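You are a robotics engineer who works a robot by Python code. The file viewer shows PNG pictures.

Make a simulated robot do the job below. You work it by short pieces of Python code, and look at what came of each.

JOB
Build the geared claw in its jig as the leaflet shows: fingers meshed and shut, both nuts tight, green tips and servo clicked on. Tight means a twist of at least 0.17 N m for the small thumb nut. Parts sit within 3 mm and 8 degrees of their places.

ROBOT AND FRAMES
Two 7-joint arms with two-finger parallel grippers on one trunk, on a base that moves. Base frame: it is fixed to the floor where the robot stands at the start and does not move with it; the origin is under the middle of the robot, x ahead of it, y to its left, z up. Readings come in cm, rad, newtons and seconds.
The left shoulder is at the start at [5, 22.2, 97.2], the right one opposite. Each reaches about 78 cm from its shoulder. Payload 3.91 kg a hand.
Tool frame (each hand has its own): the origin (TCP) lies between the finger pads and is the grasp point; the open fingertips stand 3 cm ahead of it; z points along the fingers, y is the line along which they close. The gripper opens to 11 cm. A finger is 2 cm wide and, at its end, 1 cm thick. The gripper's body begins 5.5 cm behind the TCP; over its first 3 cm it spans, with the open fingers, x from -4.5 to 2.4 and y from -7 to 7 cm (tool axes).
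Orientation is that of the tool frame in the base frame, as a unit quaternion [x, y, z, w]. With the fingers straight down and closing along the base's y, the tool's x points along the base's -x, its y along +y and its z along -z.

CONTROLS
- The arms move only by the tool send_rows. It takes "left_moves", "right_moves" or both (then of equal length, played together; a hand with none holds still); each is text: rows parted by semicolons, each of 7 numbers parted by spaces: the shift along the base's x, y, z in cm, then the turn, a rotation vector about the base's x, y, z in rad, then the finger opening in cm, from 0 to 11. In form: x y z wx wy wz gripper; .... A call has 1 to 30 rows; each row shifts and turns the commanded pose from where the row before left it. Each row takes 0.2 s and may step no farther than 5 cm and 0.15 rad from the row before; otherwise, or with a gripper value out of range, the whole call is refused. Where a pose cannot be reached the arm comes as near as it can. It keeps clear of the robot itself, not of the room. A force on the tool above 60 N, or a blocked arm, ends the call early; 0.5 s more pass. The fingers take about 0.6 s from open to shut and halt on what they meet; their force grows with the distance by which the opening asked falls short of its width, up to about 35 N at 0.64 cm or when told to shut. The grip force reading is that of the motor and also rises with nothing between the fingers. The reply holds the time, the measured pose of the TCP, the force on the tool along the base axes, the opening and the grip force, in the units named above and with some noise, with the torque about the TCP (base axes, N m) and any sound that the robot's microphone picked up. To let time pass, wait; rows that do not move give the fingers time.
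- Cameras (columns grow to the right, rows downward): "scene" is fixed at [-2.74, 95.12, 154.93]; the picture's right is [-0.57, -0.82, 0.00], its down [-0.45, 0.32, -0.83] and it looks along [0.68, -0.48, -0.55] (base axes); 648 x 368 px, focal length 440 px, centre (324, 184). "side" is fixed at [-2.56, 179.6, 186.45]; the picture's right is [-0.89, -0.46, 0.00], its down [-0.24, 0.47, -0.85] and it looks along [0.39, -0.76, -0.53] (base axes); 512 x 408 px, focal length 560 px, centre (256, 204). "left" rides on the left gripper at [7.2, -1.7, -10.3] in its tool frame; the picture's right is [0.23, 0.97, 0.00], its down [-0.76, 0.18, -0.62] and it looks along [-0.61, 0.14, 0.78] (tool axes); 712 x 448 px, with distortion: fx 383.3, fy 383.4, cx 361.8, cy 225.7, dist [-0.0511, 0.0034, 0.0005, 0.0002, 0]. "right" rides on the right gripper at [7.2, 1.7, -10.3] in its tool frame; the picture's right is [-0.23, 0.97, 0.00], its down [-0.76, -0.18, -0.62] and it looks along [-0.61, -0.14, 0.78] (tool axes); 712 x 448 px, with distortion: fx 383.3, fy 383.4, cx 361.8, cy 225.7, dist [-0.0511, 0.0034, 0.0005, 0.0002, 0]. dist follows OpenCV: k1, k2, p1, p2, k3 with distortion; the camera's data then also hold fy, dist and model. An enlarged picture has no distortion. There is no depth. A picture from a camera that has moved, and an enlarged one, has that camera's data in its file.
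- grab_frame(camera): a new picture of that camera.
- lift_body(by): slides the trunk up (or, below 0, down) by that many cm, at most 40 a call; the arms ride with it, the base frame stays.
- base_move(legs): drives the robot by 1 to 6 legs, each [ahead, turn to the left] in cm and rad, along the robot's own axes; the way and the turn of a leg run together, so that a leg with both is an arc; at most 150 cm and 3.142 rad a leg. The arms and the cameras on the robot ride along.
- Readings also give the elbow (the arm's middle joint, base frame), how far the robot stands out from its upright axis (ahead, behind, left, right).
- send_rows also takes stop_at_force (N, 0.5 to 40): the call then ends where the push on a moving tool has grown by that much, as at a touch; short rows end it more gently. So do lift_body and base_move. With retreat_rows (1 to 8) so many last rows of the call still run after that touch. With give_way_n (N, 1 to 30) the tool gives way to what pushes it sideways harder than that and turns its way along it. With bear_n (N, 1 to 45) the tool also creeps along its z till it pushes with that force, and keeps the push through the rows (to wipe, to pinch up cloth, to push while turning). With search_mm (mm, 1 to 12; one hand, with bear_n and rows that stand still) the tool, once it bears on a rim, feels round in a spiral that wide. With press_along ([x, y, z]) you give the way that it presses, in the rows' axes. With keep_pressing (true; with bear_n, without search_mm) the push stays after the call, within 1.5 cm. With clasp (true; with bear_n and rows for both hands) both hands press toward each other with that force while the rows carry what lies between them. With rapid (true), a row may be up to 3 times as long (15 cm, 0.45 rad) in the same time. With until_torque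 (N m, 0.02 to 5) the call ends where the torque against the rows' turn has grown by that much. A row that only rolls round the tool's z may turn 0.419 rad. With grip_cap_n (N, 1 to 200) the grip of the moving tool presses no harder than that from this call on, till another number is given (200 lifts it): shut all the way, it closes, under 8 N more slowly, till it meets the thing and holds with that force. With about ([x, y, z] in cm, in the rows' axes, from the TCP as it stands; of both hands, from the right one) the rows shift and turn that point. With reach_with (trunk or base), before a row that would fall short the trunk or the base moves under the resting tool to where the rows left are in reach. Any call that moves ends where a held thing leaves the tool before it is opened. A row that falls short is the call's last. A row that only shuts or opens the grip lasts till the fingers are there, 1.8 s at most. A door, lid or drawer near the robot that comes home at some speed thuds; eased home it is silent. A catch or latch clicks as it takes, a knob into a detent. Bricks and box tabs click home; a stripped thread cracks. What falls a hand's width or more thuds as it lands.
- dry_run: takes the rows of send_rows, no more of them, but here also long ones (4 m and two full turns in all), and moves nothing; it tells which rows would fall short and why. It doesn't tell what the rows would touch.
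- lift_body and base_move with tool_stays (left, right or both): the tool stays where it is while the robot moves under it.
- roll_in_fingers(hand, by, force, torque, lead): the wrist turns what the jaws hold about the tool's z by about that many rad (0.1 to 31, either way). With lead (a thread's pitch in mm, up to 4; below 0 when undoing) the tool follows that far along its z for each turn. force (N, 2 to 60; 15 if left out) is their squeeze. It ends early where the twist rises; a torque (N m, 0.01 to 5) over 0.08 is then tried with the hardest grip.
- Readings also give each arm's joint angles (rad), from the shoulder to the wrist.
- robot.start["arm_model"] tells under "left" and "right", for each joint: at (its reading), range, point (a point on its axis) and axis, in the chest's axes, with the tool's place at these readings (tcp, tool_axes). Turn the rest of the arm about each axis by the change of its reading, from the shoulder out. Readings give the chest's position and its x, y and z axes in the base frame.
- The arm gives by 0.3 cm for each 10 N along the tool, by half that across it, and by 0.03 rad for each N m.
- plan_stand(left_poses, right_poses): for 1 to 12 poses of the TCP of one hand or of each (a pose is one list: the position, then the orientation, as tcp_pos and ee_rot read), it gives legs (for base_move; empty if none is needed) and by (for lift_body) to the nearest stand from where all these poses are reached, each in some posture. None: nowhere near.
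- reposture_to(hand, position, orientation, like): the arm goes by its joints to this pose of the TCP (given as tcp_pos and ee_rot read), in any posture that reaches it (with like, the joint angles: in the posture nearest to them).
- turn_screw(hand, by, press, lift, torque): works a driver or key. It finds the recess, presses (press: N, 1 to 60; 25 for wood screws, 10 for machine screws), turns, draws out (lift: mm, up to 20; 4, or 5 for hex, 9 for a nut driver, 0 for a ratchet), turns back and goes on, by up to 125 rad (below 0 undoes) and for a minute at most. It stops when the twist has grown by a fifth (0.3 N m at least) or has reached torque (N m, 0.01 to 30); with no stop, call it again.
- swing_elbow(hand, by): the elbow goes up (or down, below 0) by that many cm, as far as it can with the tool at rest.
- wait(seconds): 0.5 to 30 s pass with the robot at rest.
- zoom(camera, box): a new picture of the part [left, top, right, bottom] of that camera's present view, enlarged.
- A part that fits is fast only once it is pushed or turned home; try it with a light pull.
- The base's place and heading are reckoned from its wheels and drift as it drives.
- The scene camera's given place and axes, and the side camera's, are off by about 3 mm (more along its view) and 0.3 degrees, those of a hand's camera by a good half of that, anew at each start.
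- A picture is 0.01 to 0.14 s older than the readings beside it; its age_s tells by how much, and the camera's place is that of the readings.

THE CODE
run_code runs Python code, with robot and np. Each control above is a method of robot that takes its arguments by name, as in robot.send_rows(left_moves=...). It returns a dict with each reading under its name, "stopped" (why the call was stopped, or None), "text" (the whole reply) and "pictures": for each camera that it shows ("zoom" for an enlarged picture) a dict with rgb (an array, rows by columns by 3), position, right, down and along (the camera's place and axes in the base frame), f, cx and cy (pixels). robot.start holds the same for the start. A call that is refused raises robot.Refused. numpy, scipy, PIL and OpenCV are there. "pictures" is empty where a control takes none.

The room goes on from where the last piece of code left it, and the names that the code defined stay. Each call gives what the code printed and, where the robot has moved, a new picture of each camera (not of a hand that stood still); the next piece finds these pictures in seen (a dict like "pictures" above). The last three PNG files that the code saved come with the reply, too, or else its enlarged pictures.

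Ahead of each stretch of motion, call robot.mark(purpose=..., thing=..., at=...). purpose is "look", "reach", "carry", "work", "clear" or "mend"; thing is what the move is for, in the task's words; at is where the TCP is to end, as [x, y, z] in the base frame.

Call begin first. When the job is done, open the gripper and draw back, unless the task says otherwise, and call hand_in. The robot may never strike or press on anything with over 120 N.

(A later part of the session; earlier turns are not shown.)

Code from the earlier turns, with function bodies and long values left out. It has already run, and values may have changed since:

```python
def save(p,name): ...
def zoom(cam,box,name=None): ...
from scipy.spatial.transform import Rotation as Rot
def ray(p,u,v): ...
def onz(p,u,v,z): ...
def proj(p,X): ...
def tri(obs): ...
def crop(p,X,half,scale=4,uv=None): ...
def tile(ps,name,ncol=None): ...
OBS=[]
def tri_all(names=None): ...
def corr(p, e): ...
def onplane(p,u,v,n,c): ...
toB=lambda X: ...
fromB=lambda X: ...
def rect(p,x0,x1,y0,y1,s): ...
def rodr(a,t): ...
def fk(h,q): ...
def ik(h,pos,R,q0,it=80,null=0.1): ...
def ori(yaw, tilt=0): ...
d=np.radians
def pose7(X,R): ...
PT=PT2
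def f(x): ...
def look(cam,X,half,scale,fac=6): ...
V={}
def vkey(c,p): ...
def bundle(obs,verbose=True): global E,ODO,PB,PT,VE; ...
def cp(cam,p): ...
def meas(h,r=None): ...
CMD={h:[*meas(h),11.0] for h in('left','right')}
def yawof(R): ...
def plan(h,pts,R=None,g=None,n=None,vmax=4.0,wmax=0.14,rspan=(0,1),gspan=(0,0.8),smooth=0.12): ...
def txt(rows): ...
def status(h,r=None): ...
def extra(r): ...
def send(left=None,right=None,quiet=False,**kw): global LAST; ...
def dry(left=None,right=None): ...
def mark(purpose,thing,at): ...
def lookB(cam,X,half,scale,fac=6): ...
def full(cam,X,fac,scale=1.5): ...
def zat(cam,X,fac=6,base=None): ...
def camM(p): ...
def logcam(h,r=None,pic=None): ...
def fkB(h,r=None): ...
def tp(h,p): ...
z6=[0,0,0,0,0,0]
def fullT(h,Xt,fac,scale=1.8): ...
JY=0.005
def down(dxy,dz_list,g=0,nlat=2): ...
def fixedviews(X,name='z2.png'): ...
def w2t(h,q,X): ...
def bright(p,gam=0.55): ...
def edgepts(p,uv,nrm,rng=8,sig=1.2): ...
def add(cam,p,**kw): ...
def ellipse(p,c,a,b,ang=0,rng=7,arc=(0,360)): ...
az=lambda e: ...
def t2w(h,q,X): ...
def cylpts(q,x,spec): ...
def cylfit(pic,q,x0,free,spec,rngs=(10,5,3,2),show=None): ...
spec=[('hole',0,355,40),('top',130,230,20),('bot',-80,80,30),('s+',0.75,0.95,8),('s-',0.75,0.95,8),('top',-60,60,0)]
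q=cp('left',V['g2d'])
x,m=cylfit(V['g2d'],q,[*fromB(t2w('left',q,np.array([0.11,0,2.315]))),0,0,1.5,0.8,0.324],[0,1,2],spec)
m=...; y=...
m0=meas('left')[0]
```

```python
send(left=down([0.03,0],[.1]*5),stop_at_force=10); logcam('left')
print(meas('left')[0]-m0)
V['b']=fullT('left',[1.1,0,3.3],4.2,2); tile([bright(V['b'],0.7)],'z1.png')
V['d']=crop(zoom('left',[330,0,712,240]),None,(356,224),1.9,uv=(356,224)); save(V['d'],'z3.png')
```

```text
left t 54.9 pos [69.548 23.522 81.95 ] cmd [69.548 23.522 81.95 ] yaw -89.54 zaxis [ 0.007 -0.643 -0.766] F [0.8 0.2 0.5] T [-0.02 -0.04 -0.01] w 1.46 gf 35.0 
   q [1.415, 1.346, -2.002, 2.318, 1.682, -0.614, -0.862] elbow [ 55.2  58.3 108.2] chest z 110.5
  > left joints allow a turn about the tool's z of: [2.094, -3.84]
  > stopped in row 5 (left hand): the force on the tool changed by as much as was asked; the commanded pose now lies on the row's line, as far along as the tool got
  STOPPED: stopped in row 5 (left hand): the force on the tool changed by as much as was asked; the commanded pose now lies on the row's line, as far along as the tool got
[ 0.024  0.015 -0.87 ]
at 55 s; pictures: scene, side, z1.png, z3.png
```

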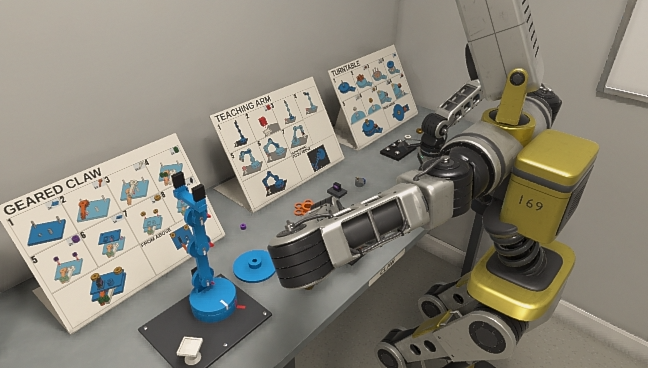

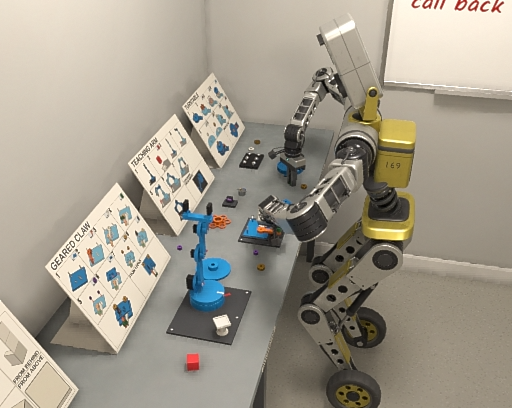

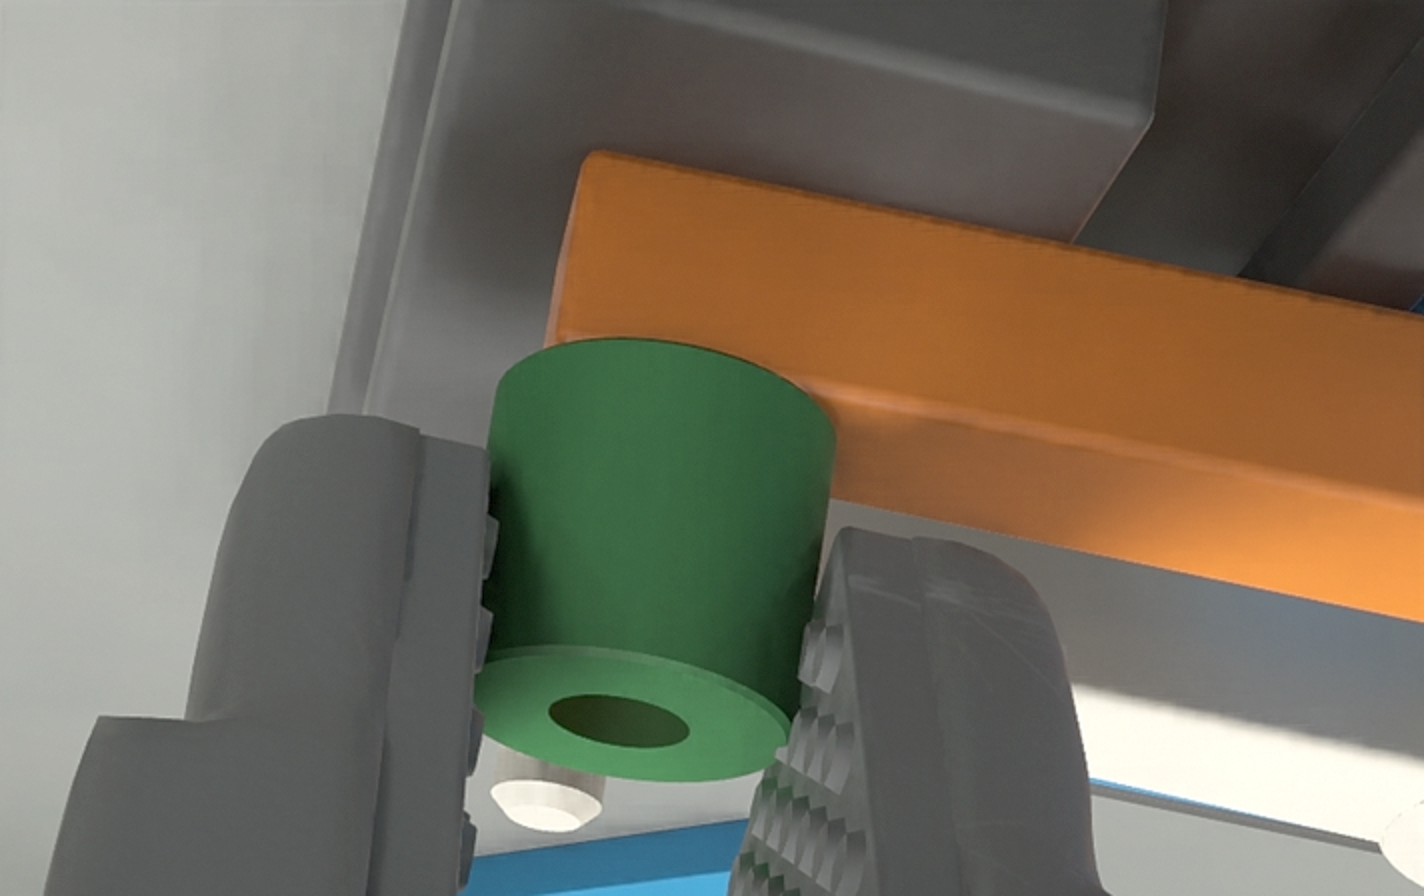

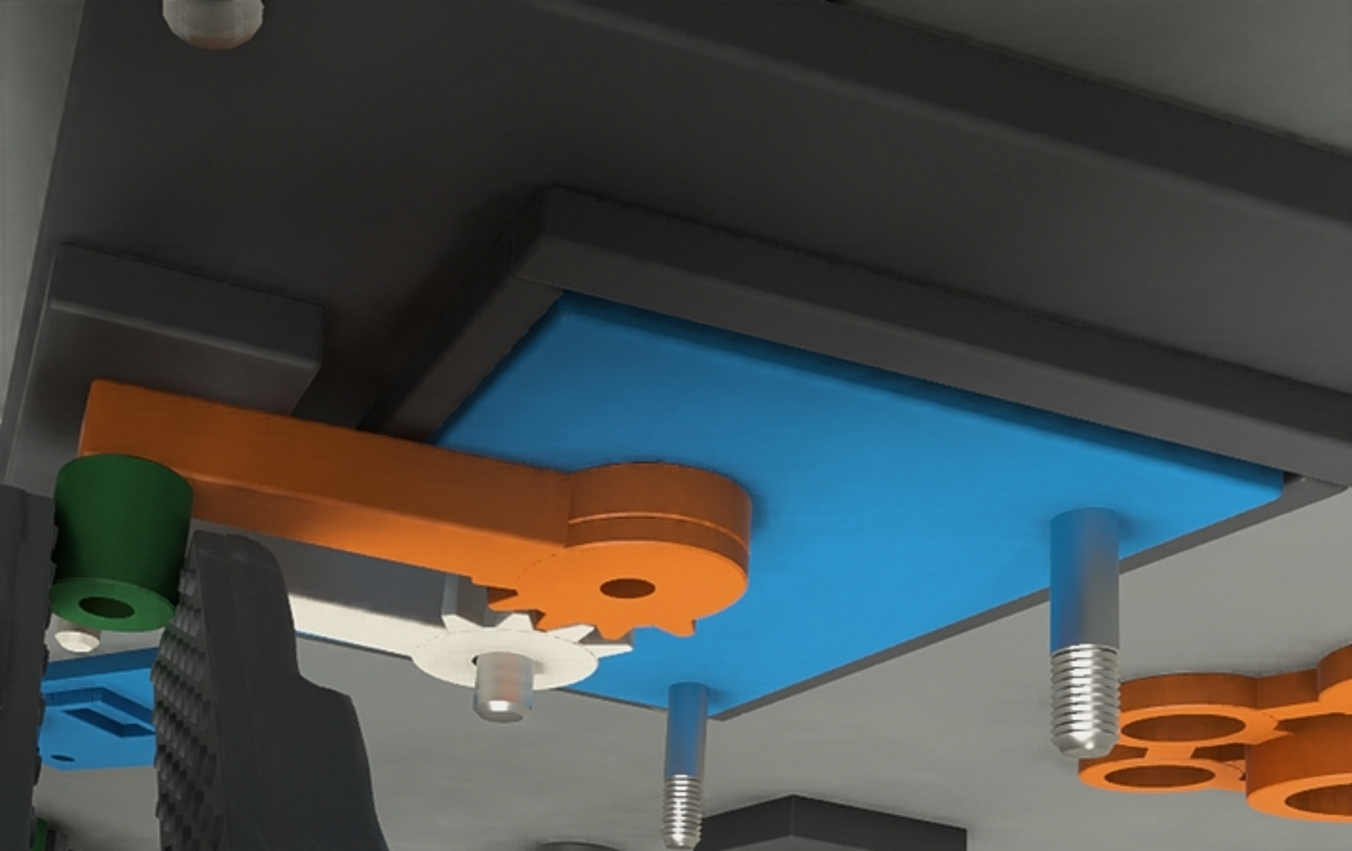

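```python
add('left',V['d'],h3=(627.5,588),bpFL=(560,311),bpBL=(1282,496),blkFL=(50,297),blkBL=(322,367),longTop=(502.5,716),studLtop=(1083,751),wp4=(77,647))
bundle(OBS,False)
q=cp('left',V['b'])
x,m=cylfit(V['b'],q,[*fromB(t2w('left',q,np.array([0.11,0,2.315]))),0,0,1.5,0.8,0.324],[0,1,2],spec); tip=toB(x[:3]); print('tip',tip,m)
for n in ['h3','longTop','shortTop','studLtop','studRtop','wp4']: print(n,PB[n])
piv=PB['h3']; cur=np.arctan2(piv[1]-tip[1]-0.04,piv[0]-tip[0]); mid=(PB['longTop'][1]+PB['shortTop'][1])/2-6.15*JY
want=np.arcsin((piv[1]-(mid+0.86))/6.2); print(np.degrees([cur,want]),mid)
def swing(h,centre,ang,n=4,g=0):
    p=CMD[h][0].copy(); rows=[]
    for i in range(n):
        p2=centre+Rot.from_euler('z',ang/n).apply(p-centre); rows.append([*(p2-p),0,0,ang/n,g]); p=p2
    return np.array(rows)
centre=CMD['left'][0]+CMD['left'][1]@[0.11,0,2.315]+(piv-tip)
rows=swing('left',centre,want-cur); print(rows.sum(0))
assert 0<want-cur<0.16
mark('work','orange geared finger',CMD['left'][0]+rows[:,:3].sum(0))
send(left=rows)
V['b']=fullT('left',[1.1,0,3.3],4.2,2)
V['d']=crop(zoom('left',[330,0,712,240]),None,(356,224),1.9,uv=(356,224)); save(V['d'],'z3.png')
```

```text
tip [69.41  22.063 80.012] 0.2891311726338529
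h3 [75.699 22.203 78.449]
longTop [75.718 19.035 79.286]
shortTop [75.708 22.246 78.049]
studLtop [79.893 24.283 80.192]
studRtop [79.935 17.058 80.193]
wp4 [69.439 19.248 79.599]
[0.908 6.791] 20.609711228192456
[-0.096 -0.653  0.     0.     0.     0.103  0.   ]
left t 55.9 pos [69.471 22.944 82.05 ] cmd [69.452 22.869 81.95 ] yaw -84.21 zaxis [ 0.067 -0.642 -0.764] F [-0.6  0.9  3.2] T [-0.01  0.02  0.02] w 1.46 gf 34.8 
   q [1.4, 1.349, -2.012, 2.361, 1.515, -0.559, -0.646] elbow [ 55.2  57.8 108.1] chest z 110.52
  > left joints allow a turn about the tool's z of: [2.269, -3.491]
at 56 s; pictures: scene, left, side, z3.png
```

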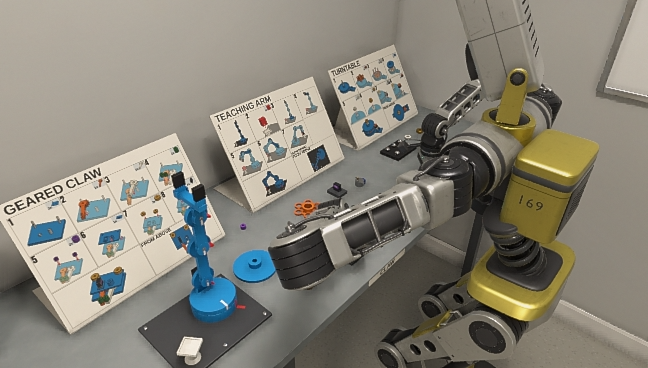

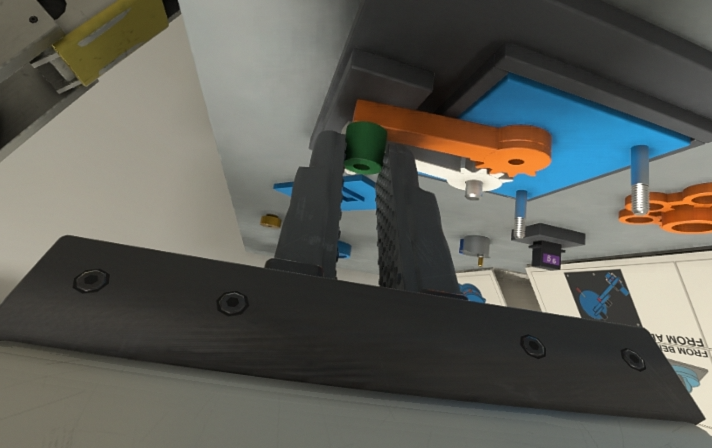

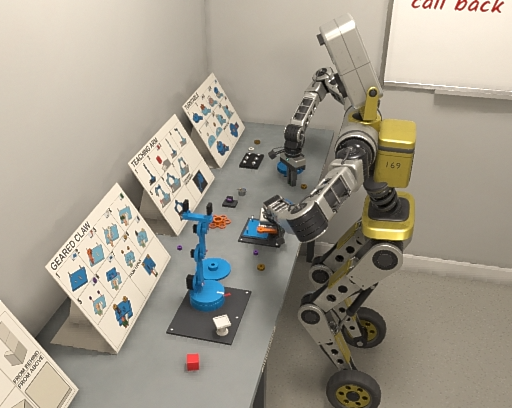

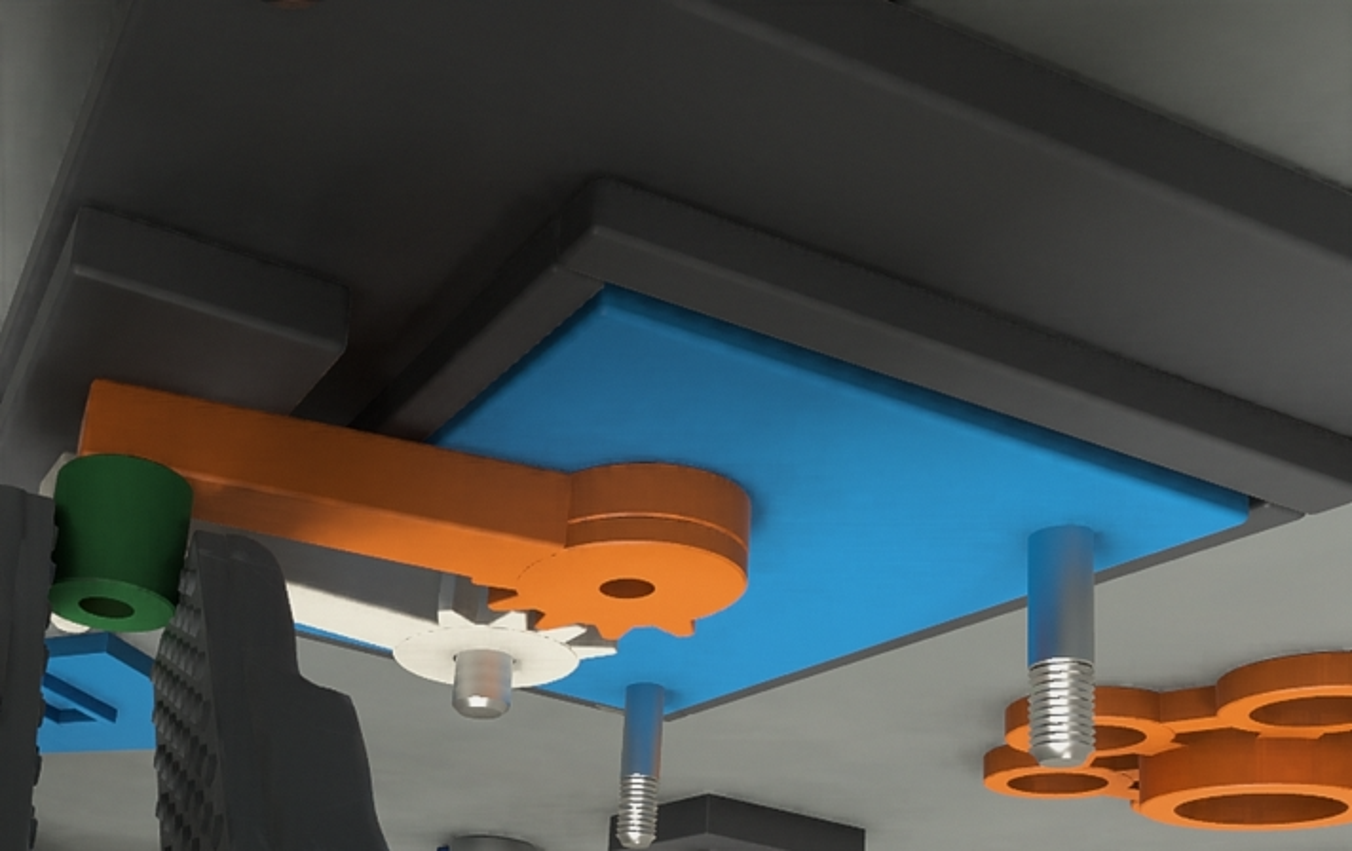

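```python
pL=CMD['left'][0].copy(); RL=CMD['left'][1].copy(); pR=CMD['right'][0].copy()
mark('clear','green tip',pL-RL[:,2]*3)
send(left=[z6+[2.6]],quiet=True)
print(PB['sp2'],PB['sp1'])
s2=PB['sp2'].copy(); s2[2]=79.35
hovR=np.array([69.55,19.35,84.4])
n=16
ll=plan('left',[pL+[0,2,4],[85,32,87],s2+[-1.5,0,5.5],s2+[0,0,2.6]],ori(d(-35)),3.0,n=n,rspan=(0.1,0.85),smooth=0.07)
rr=plan('right',[pR+[0,1,4.5],[70.5,5,86],hovR+[0,-2,1.3],hovR],ori(d(-90)),0,n=n,rspan=(0.1,0.85),smooth=0.06)
print(np.linalg.norm(rr[:,:3],axis=1).max(),np.linalg.norm(ll[:,3:6],axis=1).max())
t_=robot.dry_run(left_moves=txt(ll),right_moves=txt(rr))['text']; print(t_)
assert 'every row is in reach' in t_
mark('carry','green tip',hovR-[0,0,2.6])
send(left=ll,right=rr); logcam('right'); logcam('left')
V['a']=fullT('right',[0.8,1.8,4],1.9); tile([bright(V['a'],0.75)],'z1.png')
V['b']=fullT('right',[0.8,0,3.8],4.2,2); tile([bright(V['b'],0.7)],'z3.png')
fixedviews([71,20.3,80])
```

```text
[99.793 36.473 76.952] [74.733 32.873 76.951]
3.1489485442599707 0.12069019892771152
every row is in reach
left t 60.8 pos [99.829 36.402 81.91 ] cmd [99.793 36.473 81.95 ] yaw -35.39 zaxis [-0.002 -0.005 -1.   ] F [-0.4 -0.4  0.3] T [ 0.02 -0.04  0.01] w 2.82 gf 0.0 
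   q [1.531, 0.569, -1.887, 0.922, 1.758, -1.283, -0.284] elbow [ 73.   43.9 108.6] chest z 110.48
right t 60.8 pos [69.414 19.492 84.43 ] cmd [69.55 19.35 84.4 ] yaw -90.10 zaxis [-0.004  0.002 -1.   ] F [0.7 0.5 0.4] T [ 0.01 -0.02 -0.02] w 1.49 gf 34.9 
   q [1.618, -0.187, -1.834, 1.696, -1.555, 1.29, 0.304] elbow [ 75.8  -7.8 111.1] chest z 110.48
  > left joints allow a turn about the tool's z of: [2.618, -3.316]
  > right joints allow a turn about the tool's z of: [2.618, -3.316]
at 61 s; pictures: scene, right, left, side, z1.png, z3.png, z2.png
```

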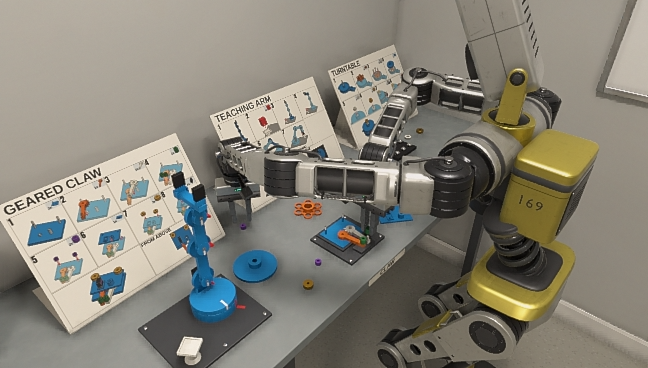

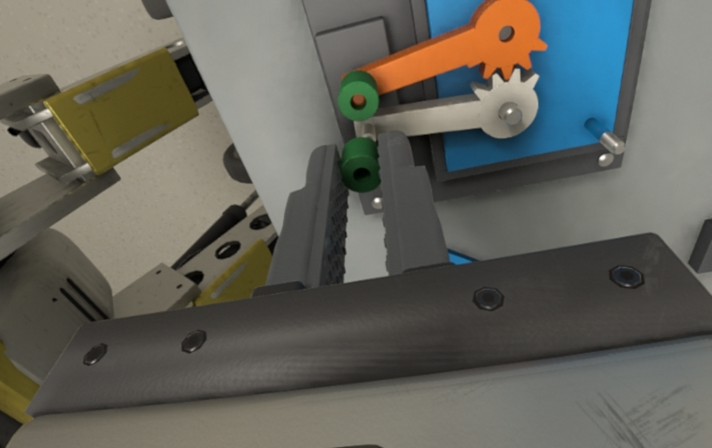

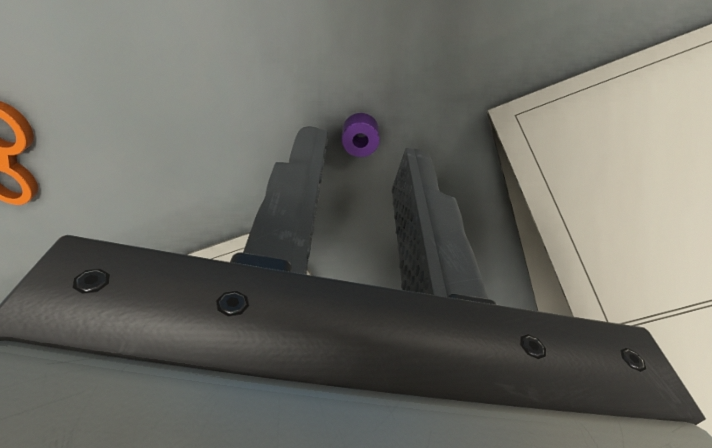

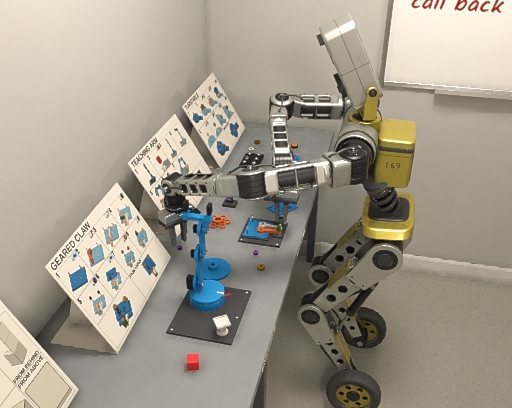

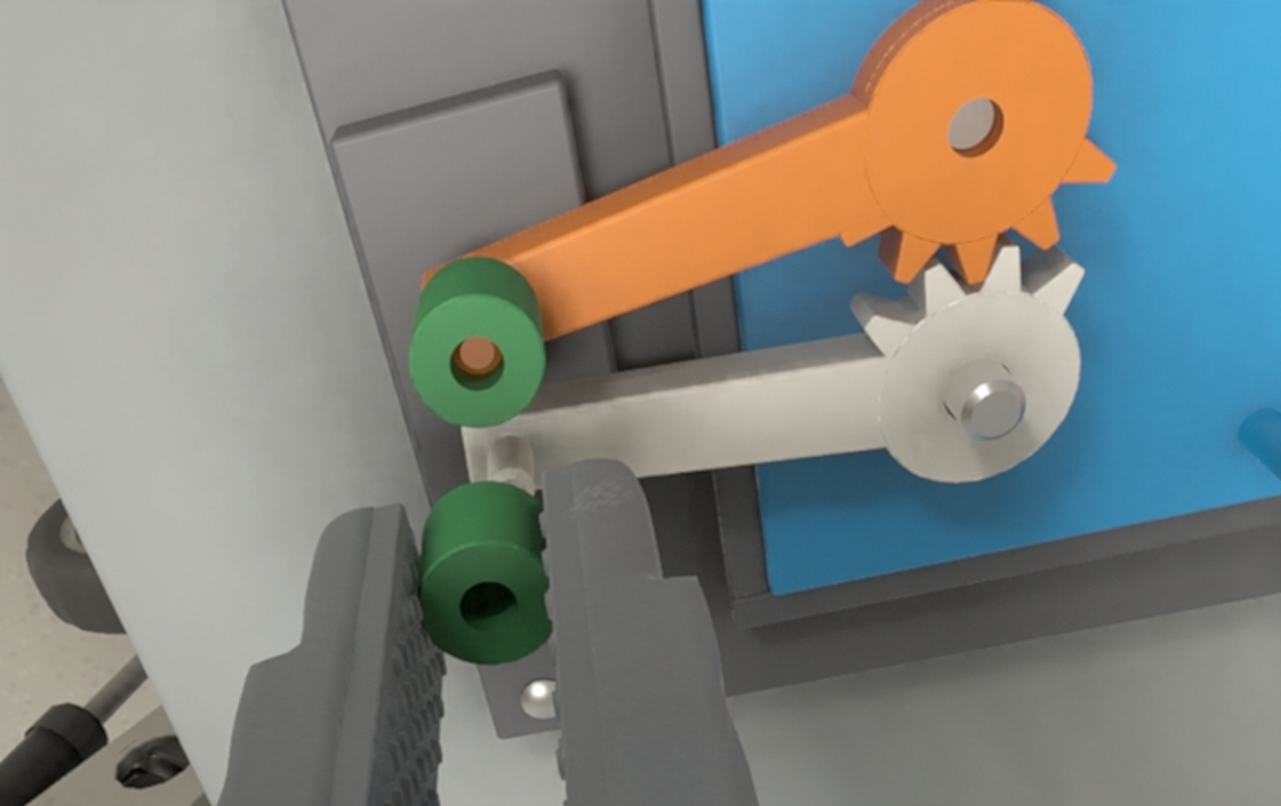

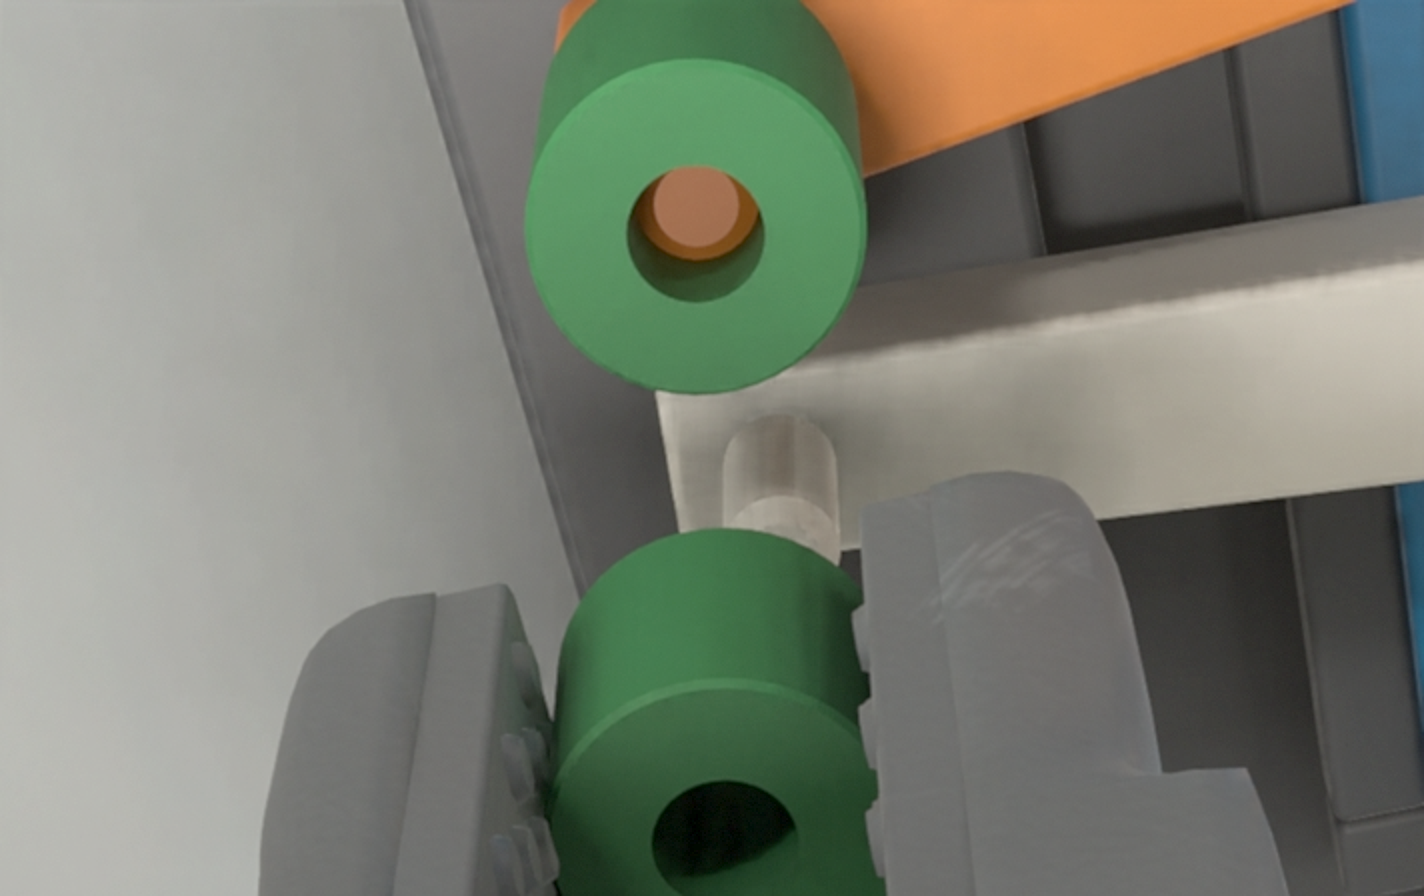

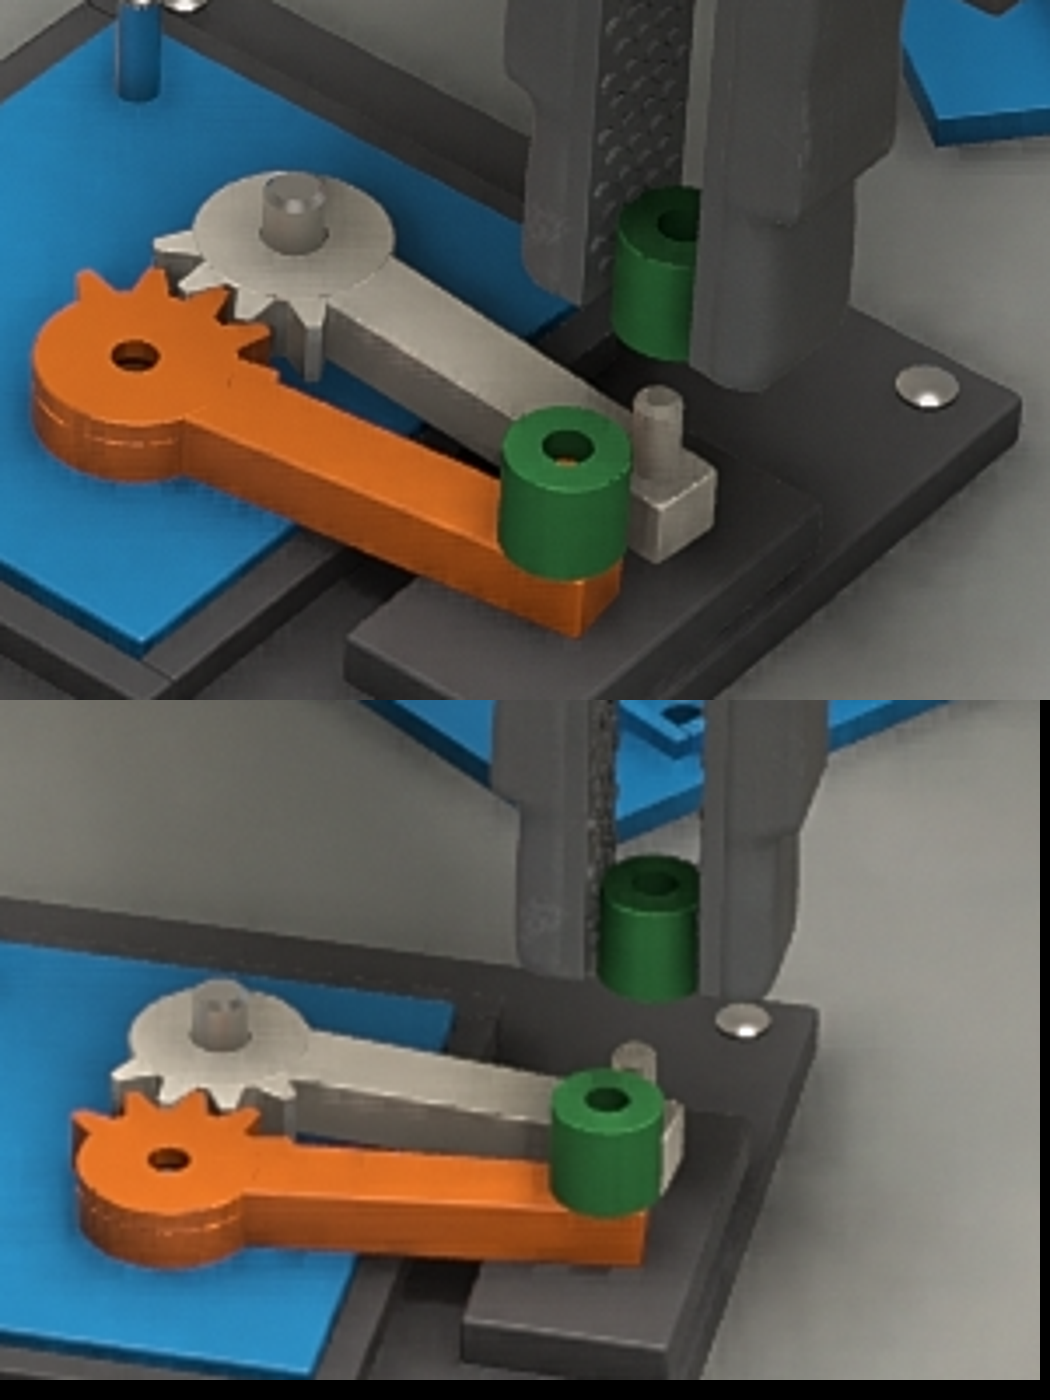

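```python
add('right',V['a'],h5=(975.5,127.5),longTop=(996,413),bpFR=(773,595),blkFL=(333,143),blkBL=(564,80))
add('right',V['b'],tA=(695.5,233),tB=(725.5,843),wp5=(783,561))
add('scene',V['s1'],h5=(134.5,355.5),tA=(568,446),tB=(682,225.5),wp5=(659,397.5))
add('side',V['d1'],h5=(168,1159.5-700),tA=(608,1099-700),tB=(654,884-700),wp5=(634,1050-700))
bundle(OBS)
for n in ['h5','tA','tB','wp5','longTop','shortTop']: print(n,PB[n])
q=cp('right',V['b'])
x,m=cylfit(V['b'],q,[*PT['tB'],0,0,1.5,0.8,0.324],[0,1,2],[('hole',-110,110,30),('bot',-45,45,20),('bot',45,80,8),('bot',-80,-45,8)],rngs=(6,3,2)); print('held',toB(x[:3]),m,w2t('right',q,x[:3]))
x,m=cylfit(V['b'],q,[*PT['tA'],0,0,1.5,0.8,0.324],[0,1,2],[('hole',0,355,30),('top',90,270,30)],rngs=(6,3,2)); print('first',toB(x[:3]),m)
y,m=cylfit(V['b'],q,[*PT['wp5'][:2],PT['h5'][2]+1.1,0,0,1.1,0.3,0.2],[0,1],[('bot',-80,80,20),('s+',0.4,0.95,10),('s-',0.4,0.95,10)],rngs=(6,3,2)); print('peg',toB(y[:3]),m)
```

```text
rms 0.53 odo [-0.193  0.145 -0.005] worst [('bpFL', 'left', np.float64(-2.5)), ('bpFR', 'left', np.float64(2.1)), ('bpFR', 'right', np.float64(-2.0))]
scene [-0.218  0.257  0.206] [-0.004  0.179 -0.203]
side [-0.08   0.098 -0.387] [-0.151 -0.003 -0.057]
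left [ 0.024 -0.052  0.139] [-0.298 -0.163 -0.078]
right [-0.066 -0.006  0.125] [-0.07   0.183 -0.063]
h5 [75.707 22.19  78.434]
tA [69.549 21.314 79.915]
tB [69.298 19.538 82.475]
wp5 [69.552 19.379 79.485]
longTop [75.746 18.995 79.254]
shortTop [75.736 22.207 78.014]
held [69.314 19.621 82.64 ] 0.3703466162485298 [0.209 0.072 1.521]
first [69.564 21.357 80.051] 0.386041733157907
peg [69.555 19.392 79.534] 1.2687929134975167
at 61 s; pictures: none, as the robot has not moved
```

```python
m0=meas('right')[0]; c0=CMD['right'][0].copy()
mark('carry','green tip',c0+[.24,-.15,-2.56])
send(right=down([0.24,-0.15],[.3,.35,.35,.25,.15,.15,.15,.15,.15,.15]),stop_at_force=4); logcam('right')
print(meas('right')[0]-m0)
V['a']=fullT('right',[0.8,1.8,3],1.9); tile([bright(V['a'],0.75)],'z1.png')
fixedviews([71,20.3,80])
```

```text
right t 62.9 pos [69.632 19.028 82.97 ] cmd [69.632 19.028 82.97 ] yaw -90.10 zaxis [-0.004  0.002 -1.   ] F [0.2 0.4 1.2] T [0.04 0.02 0.  ] w 1.49 gf 34.8 
   q [1.593, -0.182, -1.866, 1.689, -1.581, 1.267, 0.297] elbow [ 76.   -8.  110.4] chest z 110.48
  > right joints allow a turn about the tool's z of: [2.618, -3.142]
  > stopped in row 8 (right hand): the force on the tool changed by as much as was asked; the commanded pose now lies on the row's line, as far along as the tool got
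  STOPPED: stopped in row 8 (right hand): the force on the tool changed by as much as was asked; the commanded pose now lies on the row's line, as far along as the tool got
[ 0.218 -0.464 -1.46 ]
at 63 s; pictures: scene, right, side, z1.png, z2.png
```

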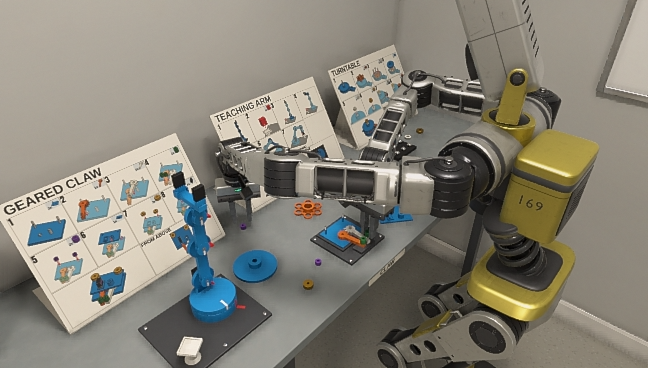

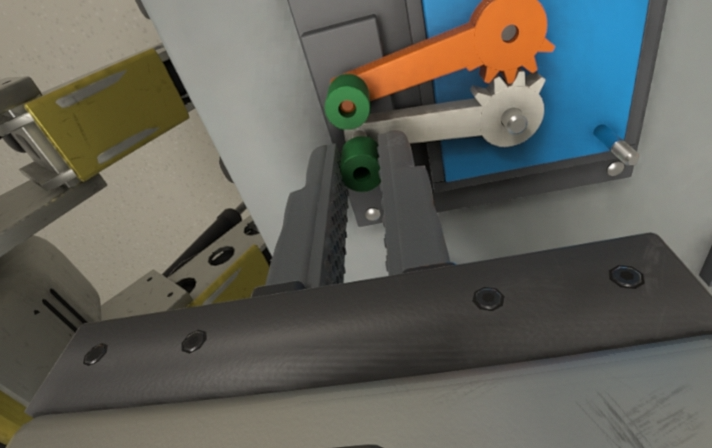

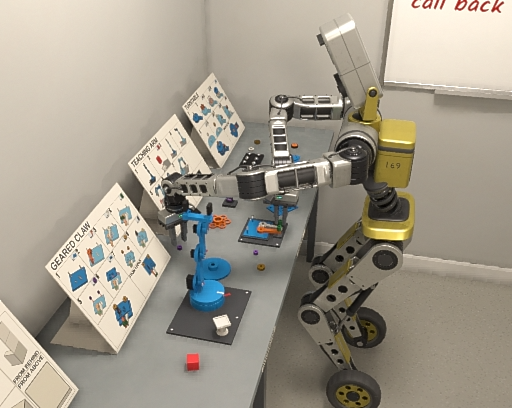

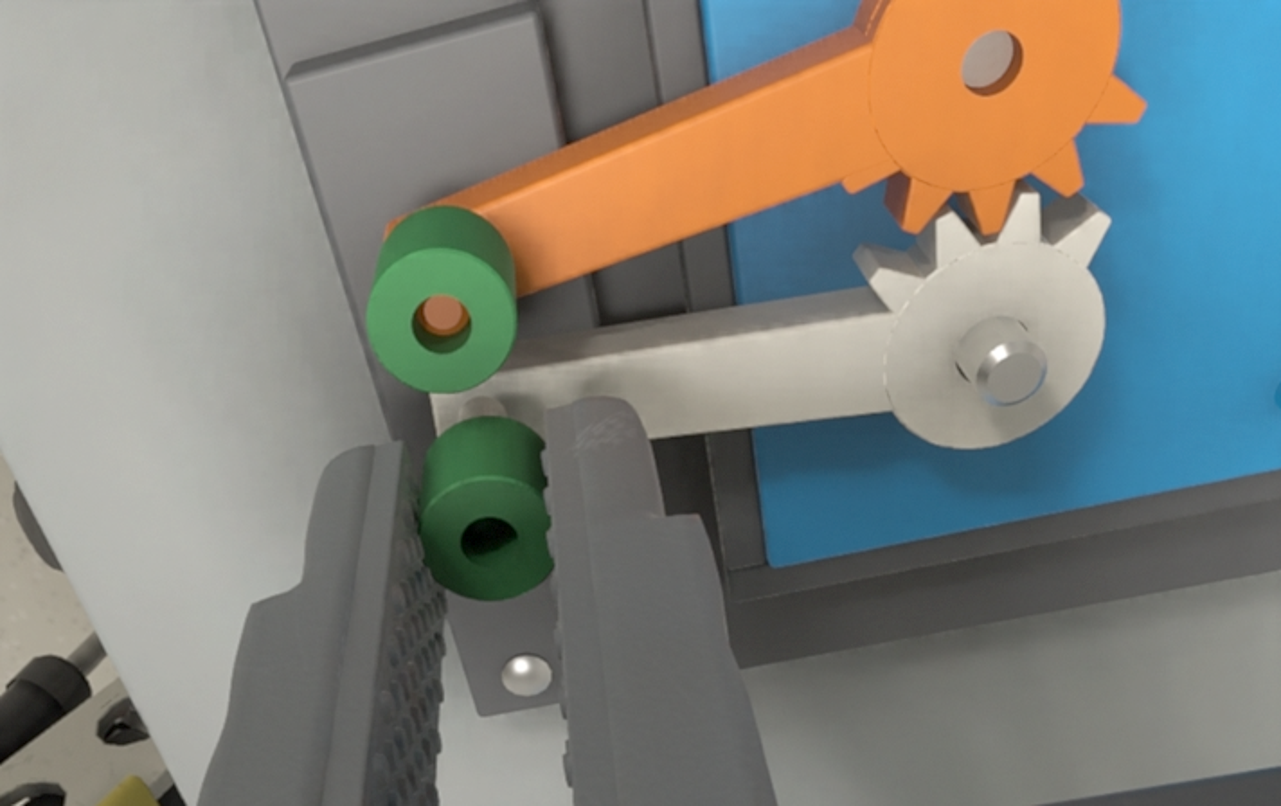

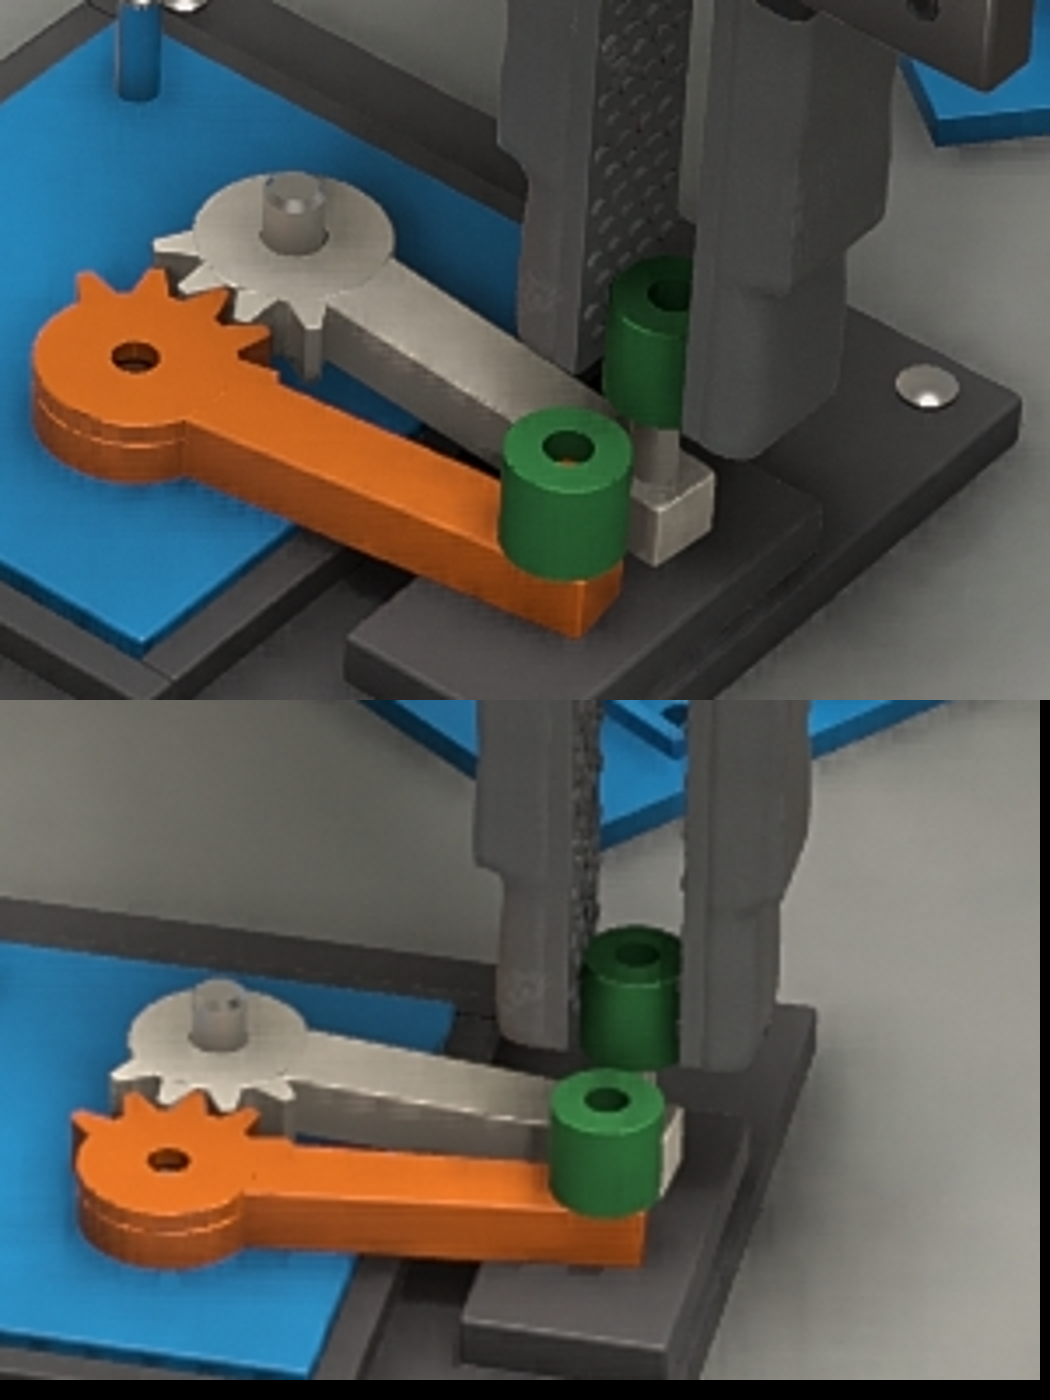

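```python
add('right',V['a'],h5=(992,63),longTop=(1014,375),bpFR=(770,568),blkFL=(288,82),blkBL=(538,14),rivFR=(526.5,675),tA=(442,323.5),tB2=(489.5,540))
add('scene',V['s1'],tB2=(672.5,293.5)); add('side',V['d1'],tB2=(636,955-700))
bundle(OBS,False)
for n in ['tA','tB','tB2','wp5']: print(n,PB[n])
V['b']=fullT('right',[0.3,0,2.8],5,2); q=cp('right',V['b'])
y,m=cylfit(V['b'],q,[*PT['wp5'][:2],PT['h5'][2]+1.05,0,0,1.1,0.3,0.2],[0,1],[('bot',-50,50,20)],rngs=(12,4,2),show='z1.png'); print('peg',toB(y[:3]),m)
print(toB(tri([(cp('scene',V['s1']),672.5,293.5),(cp('side',V['d1']),636,955-700)])[0]),toB(tri([(cp('scene',V['s1']),659,397.5),(cp('side',V['d1']),634,350)])[0]))
```

```text
tA [69.546 21.342 79.931]
tB [69.297 19.554 82.483]
tB2 [69.581 19.26  81.043]
wp5 [69.552 19.395 79.493]
peg [69.574 19.443 79.497] 1.3749065676203394
[69.587 19.235 81.024] [69.53  19.442 79.529]
at 63 s; pictures: z1.png
```

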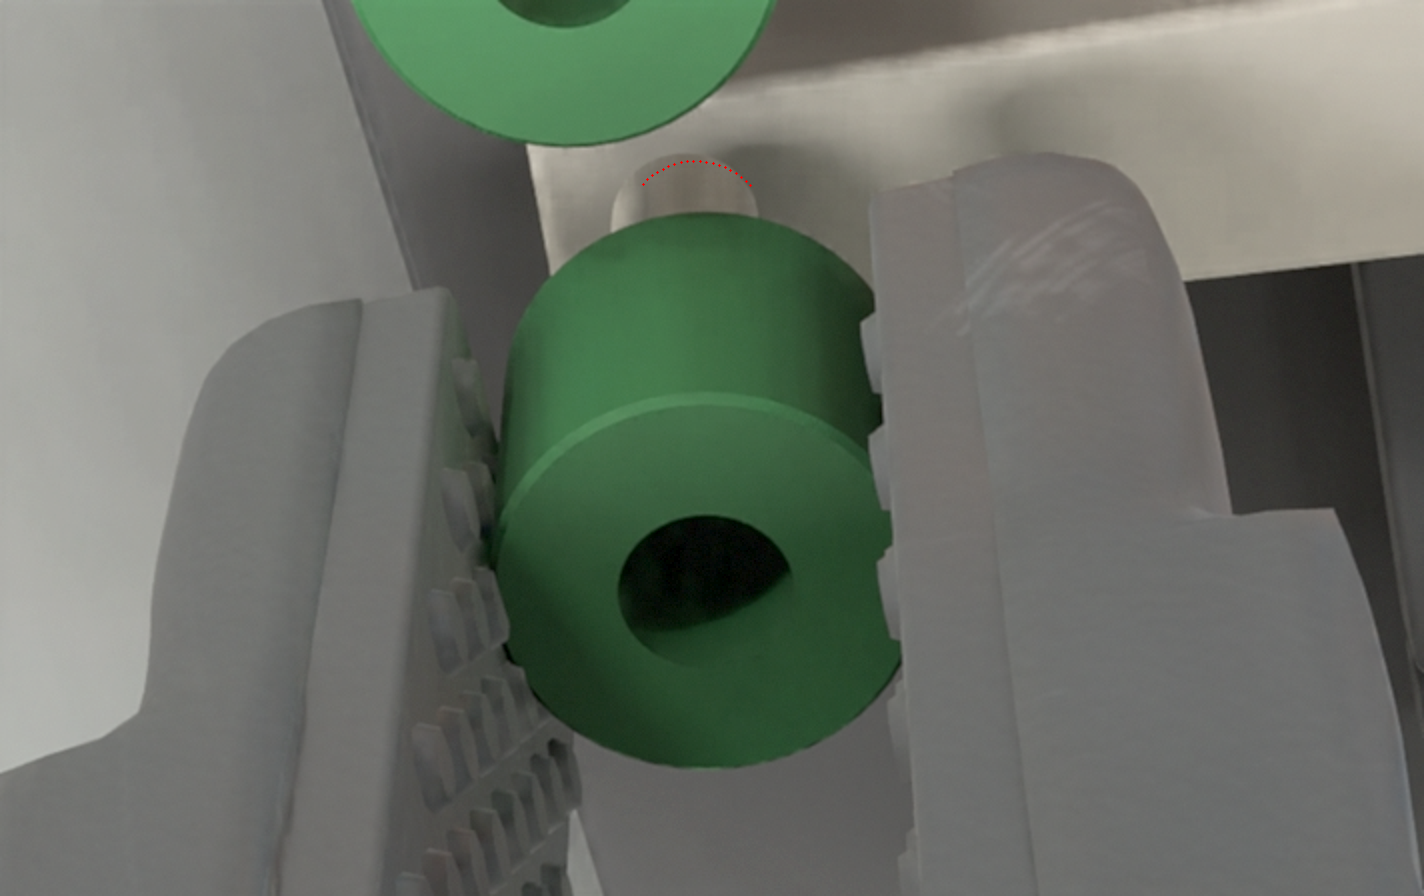

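```python
m0=meas('right')[0]
send(right=down([-0.02,0.14],[-.04,0,.05,.1,.1,.15,.15,.15,.15]),stop_at_force=4); logcam('right')
print(meas('right')[0]-m0)
V['b']=fullT('right',[0.3,0,2.8],5,2); tile([bright(V['b'],0.7)],'z1.png')
fixedviews([71,20.3,80])
```

```text
right t 65.0 pos [69.57  19.372 82.45 ] cmd [69.612 19.168 82.16 ] yaw -90.17 zaxis [-0.002  0.006 -1.   ] F [0.1 1.5 3.9] T [ 0.04  0.02 -0.02] w 1.49 gf 35.1 
   q [1.583, -0.187, -1.876, 1.682, -1.593, 1.255, 0.3] elbow [ 75.5  -8.  110. ] chest z 110.49
  > right joints allow a turn about the tool's z of: [2.618, -3.316]
[-0.061  0.344 -0.52 ]
at 65 s; pictures: scene, right, side, z1.png, z2.png
```

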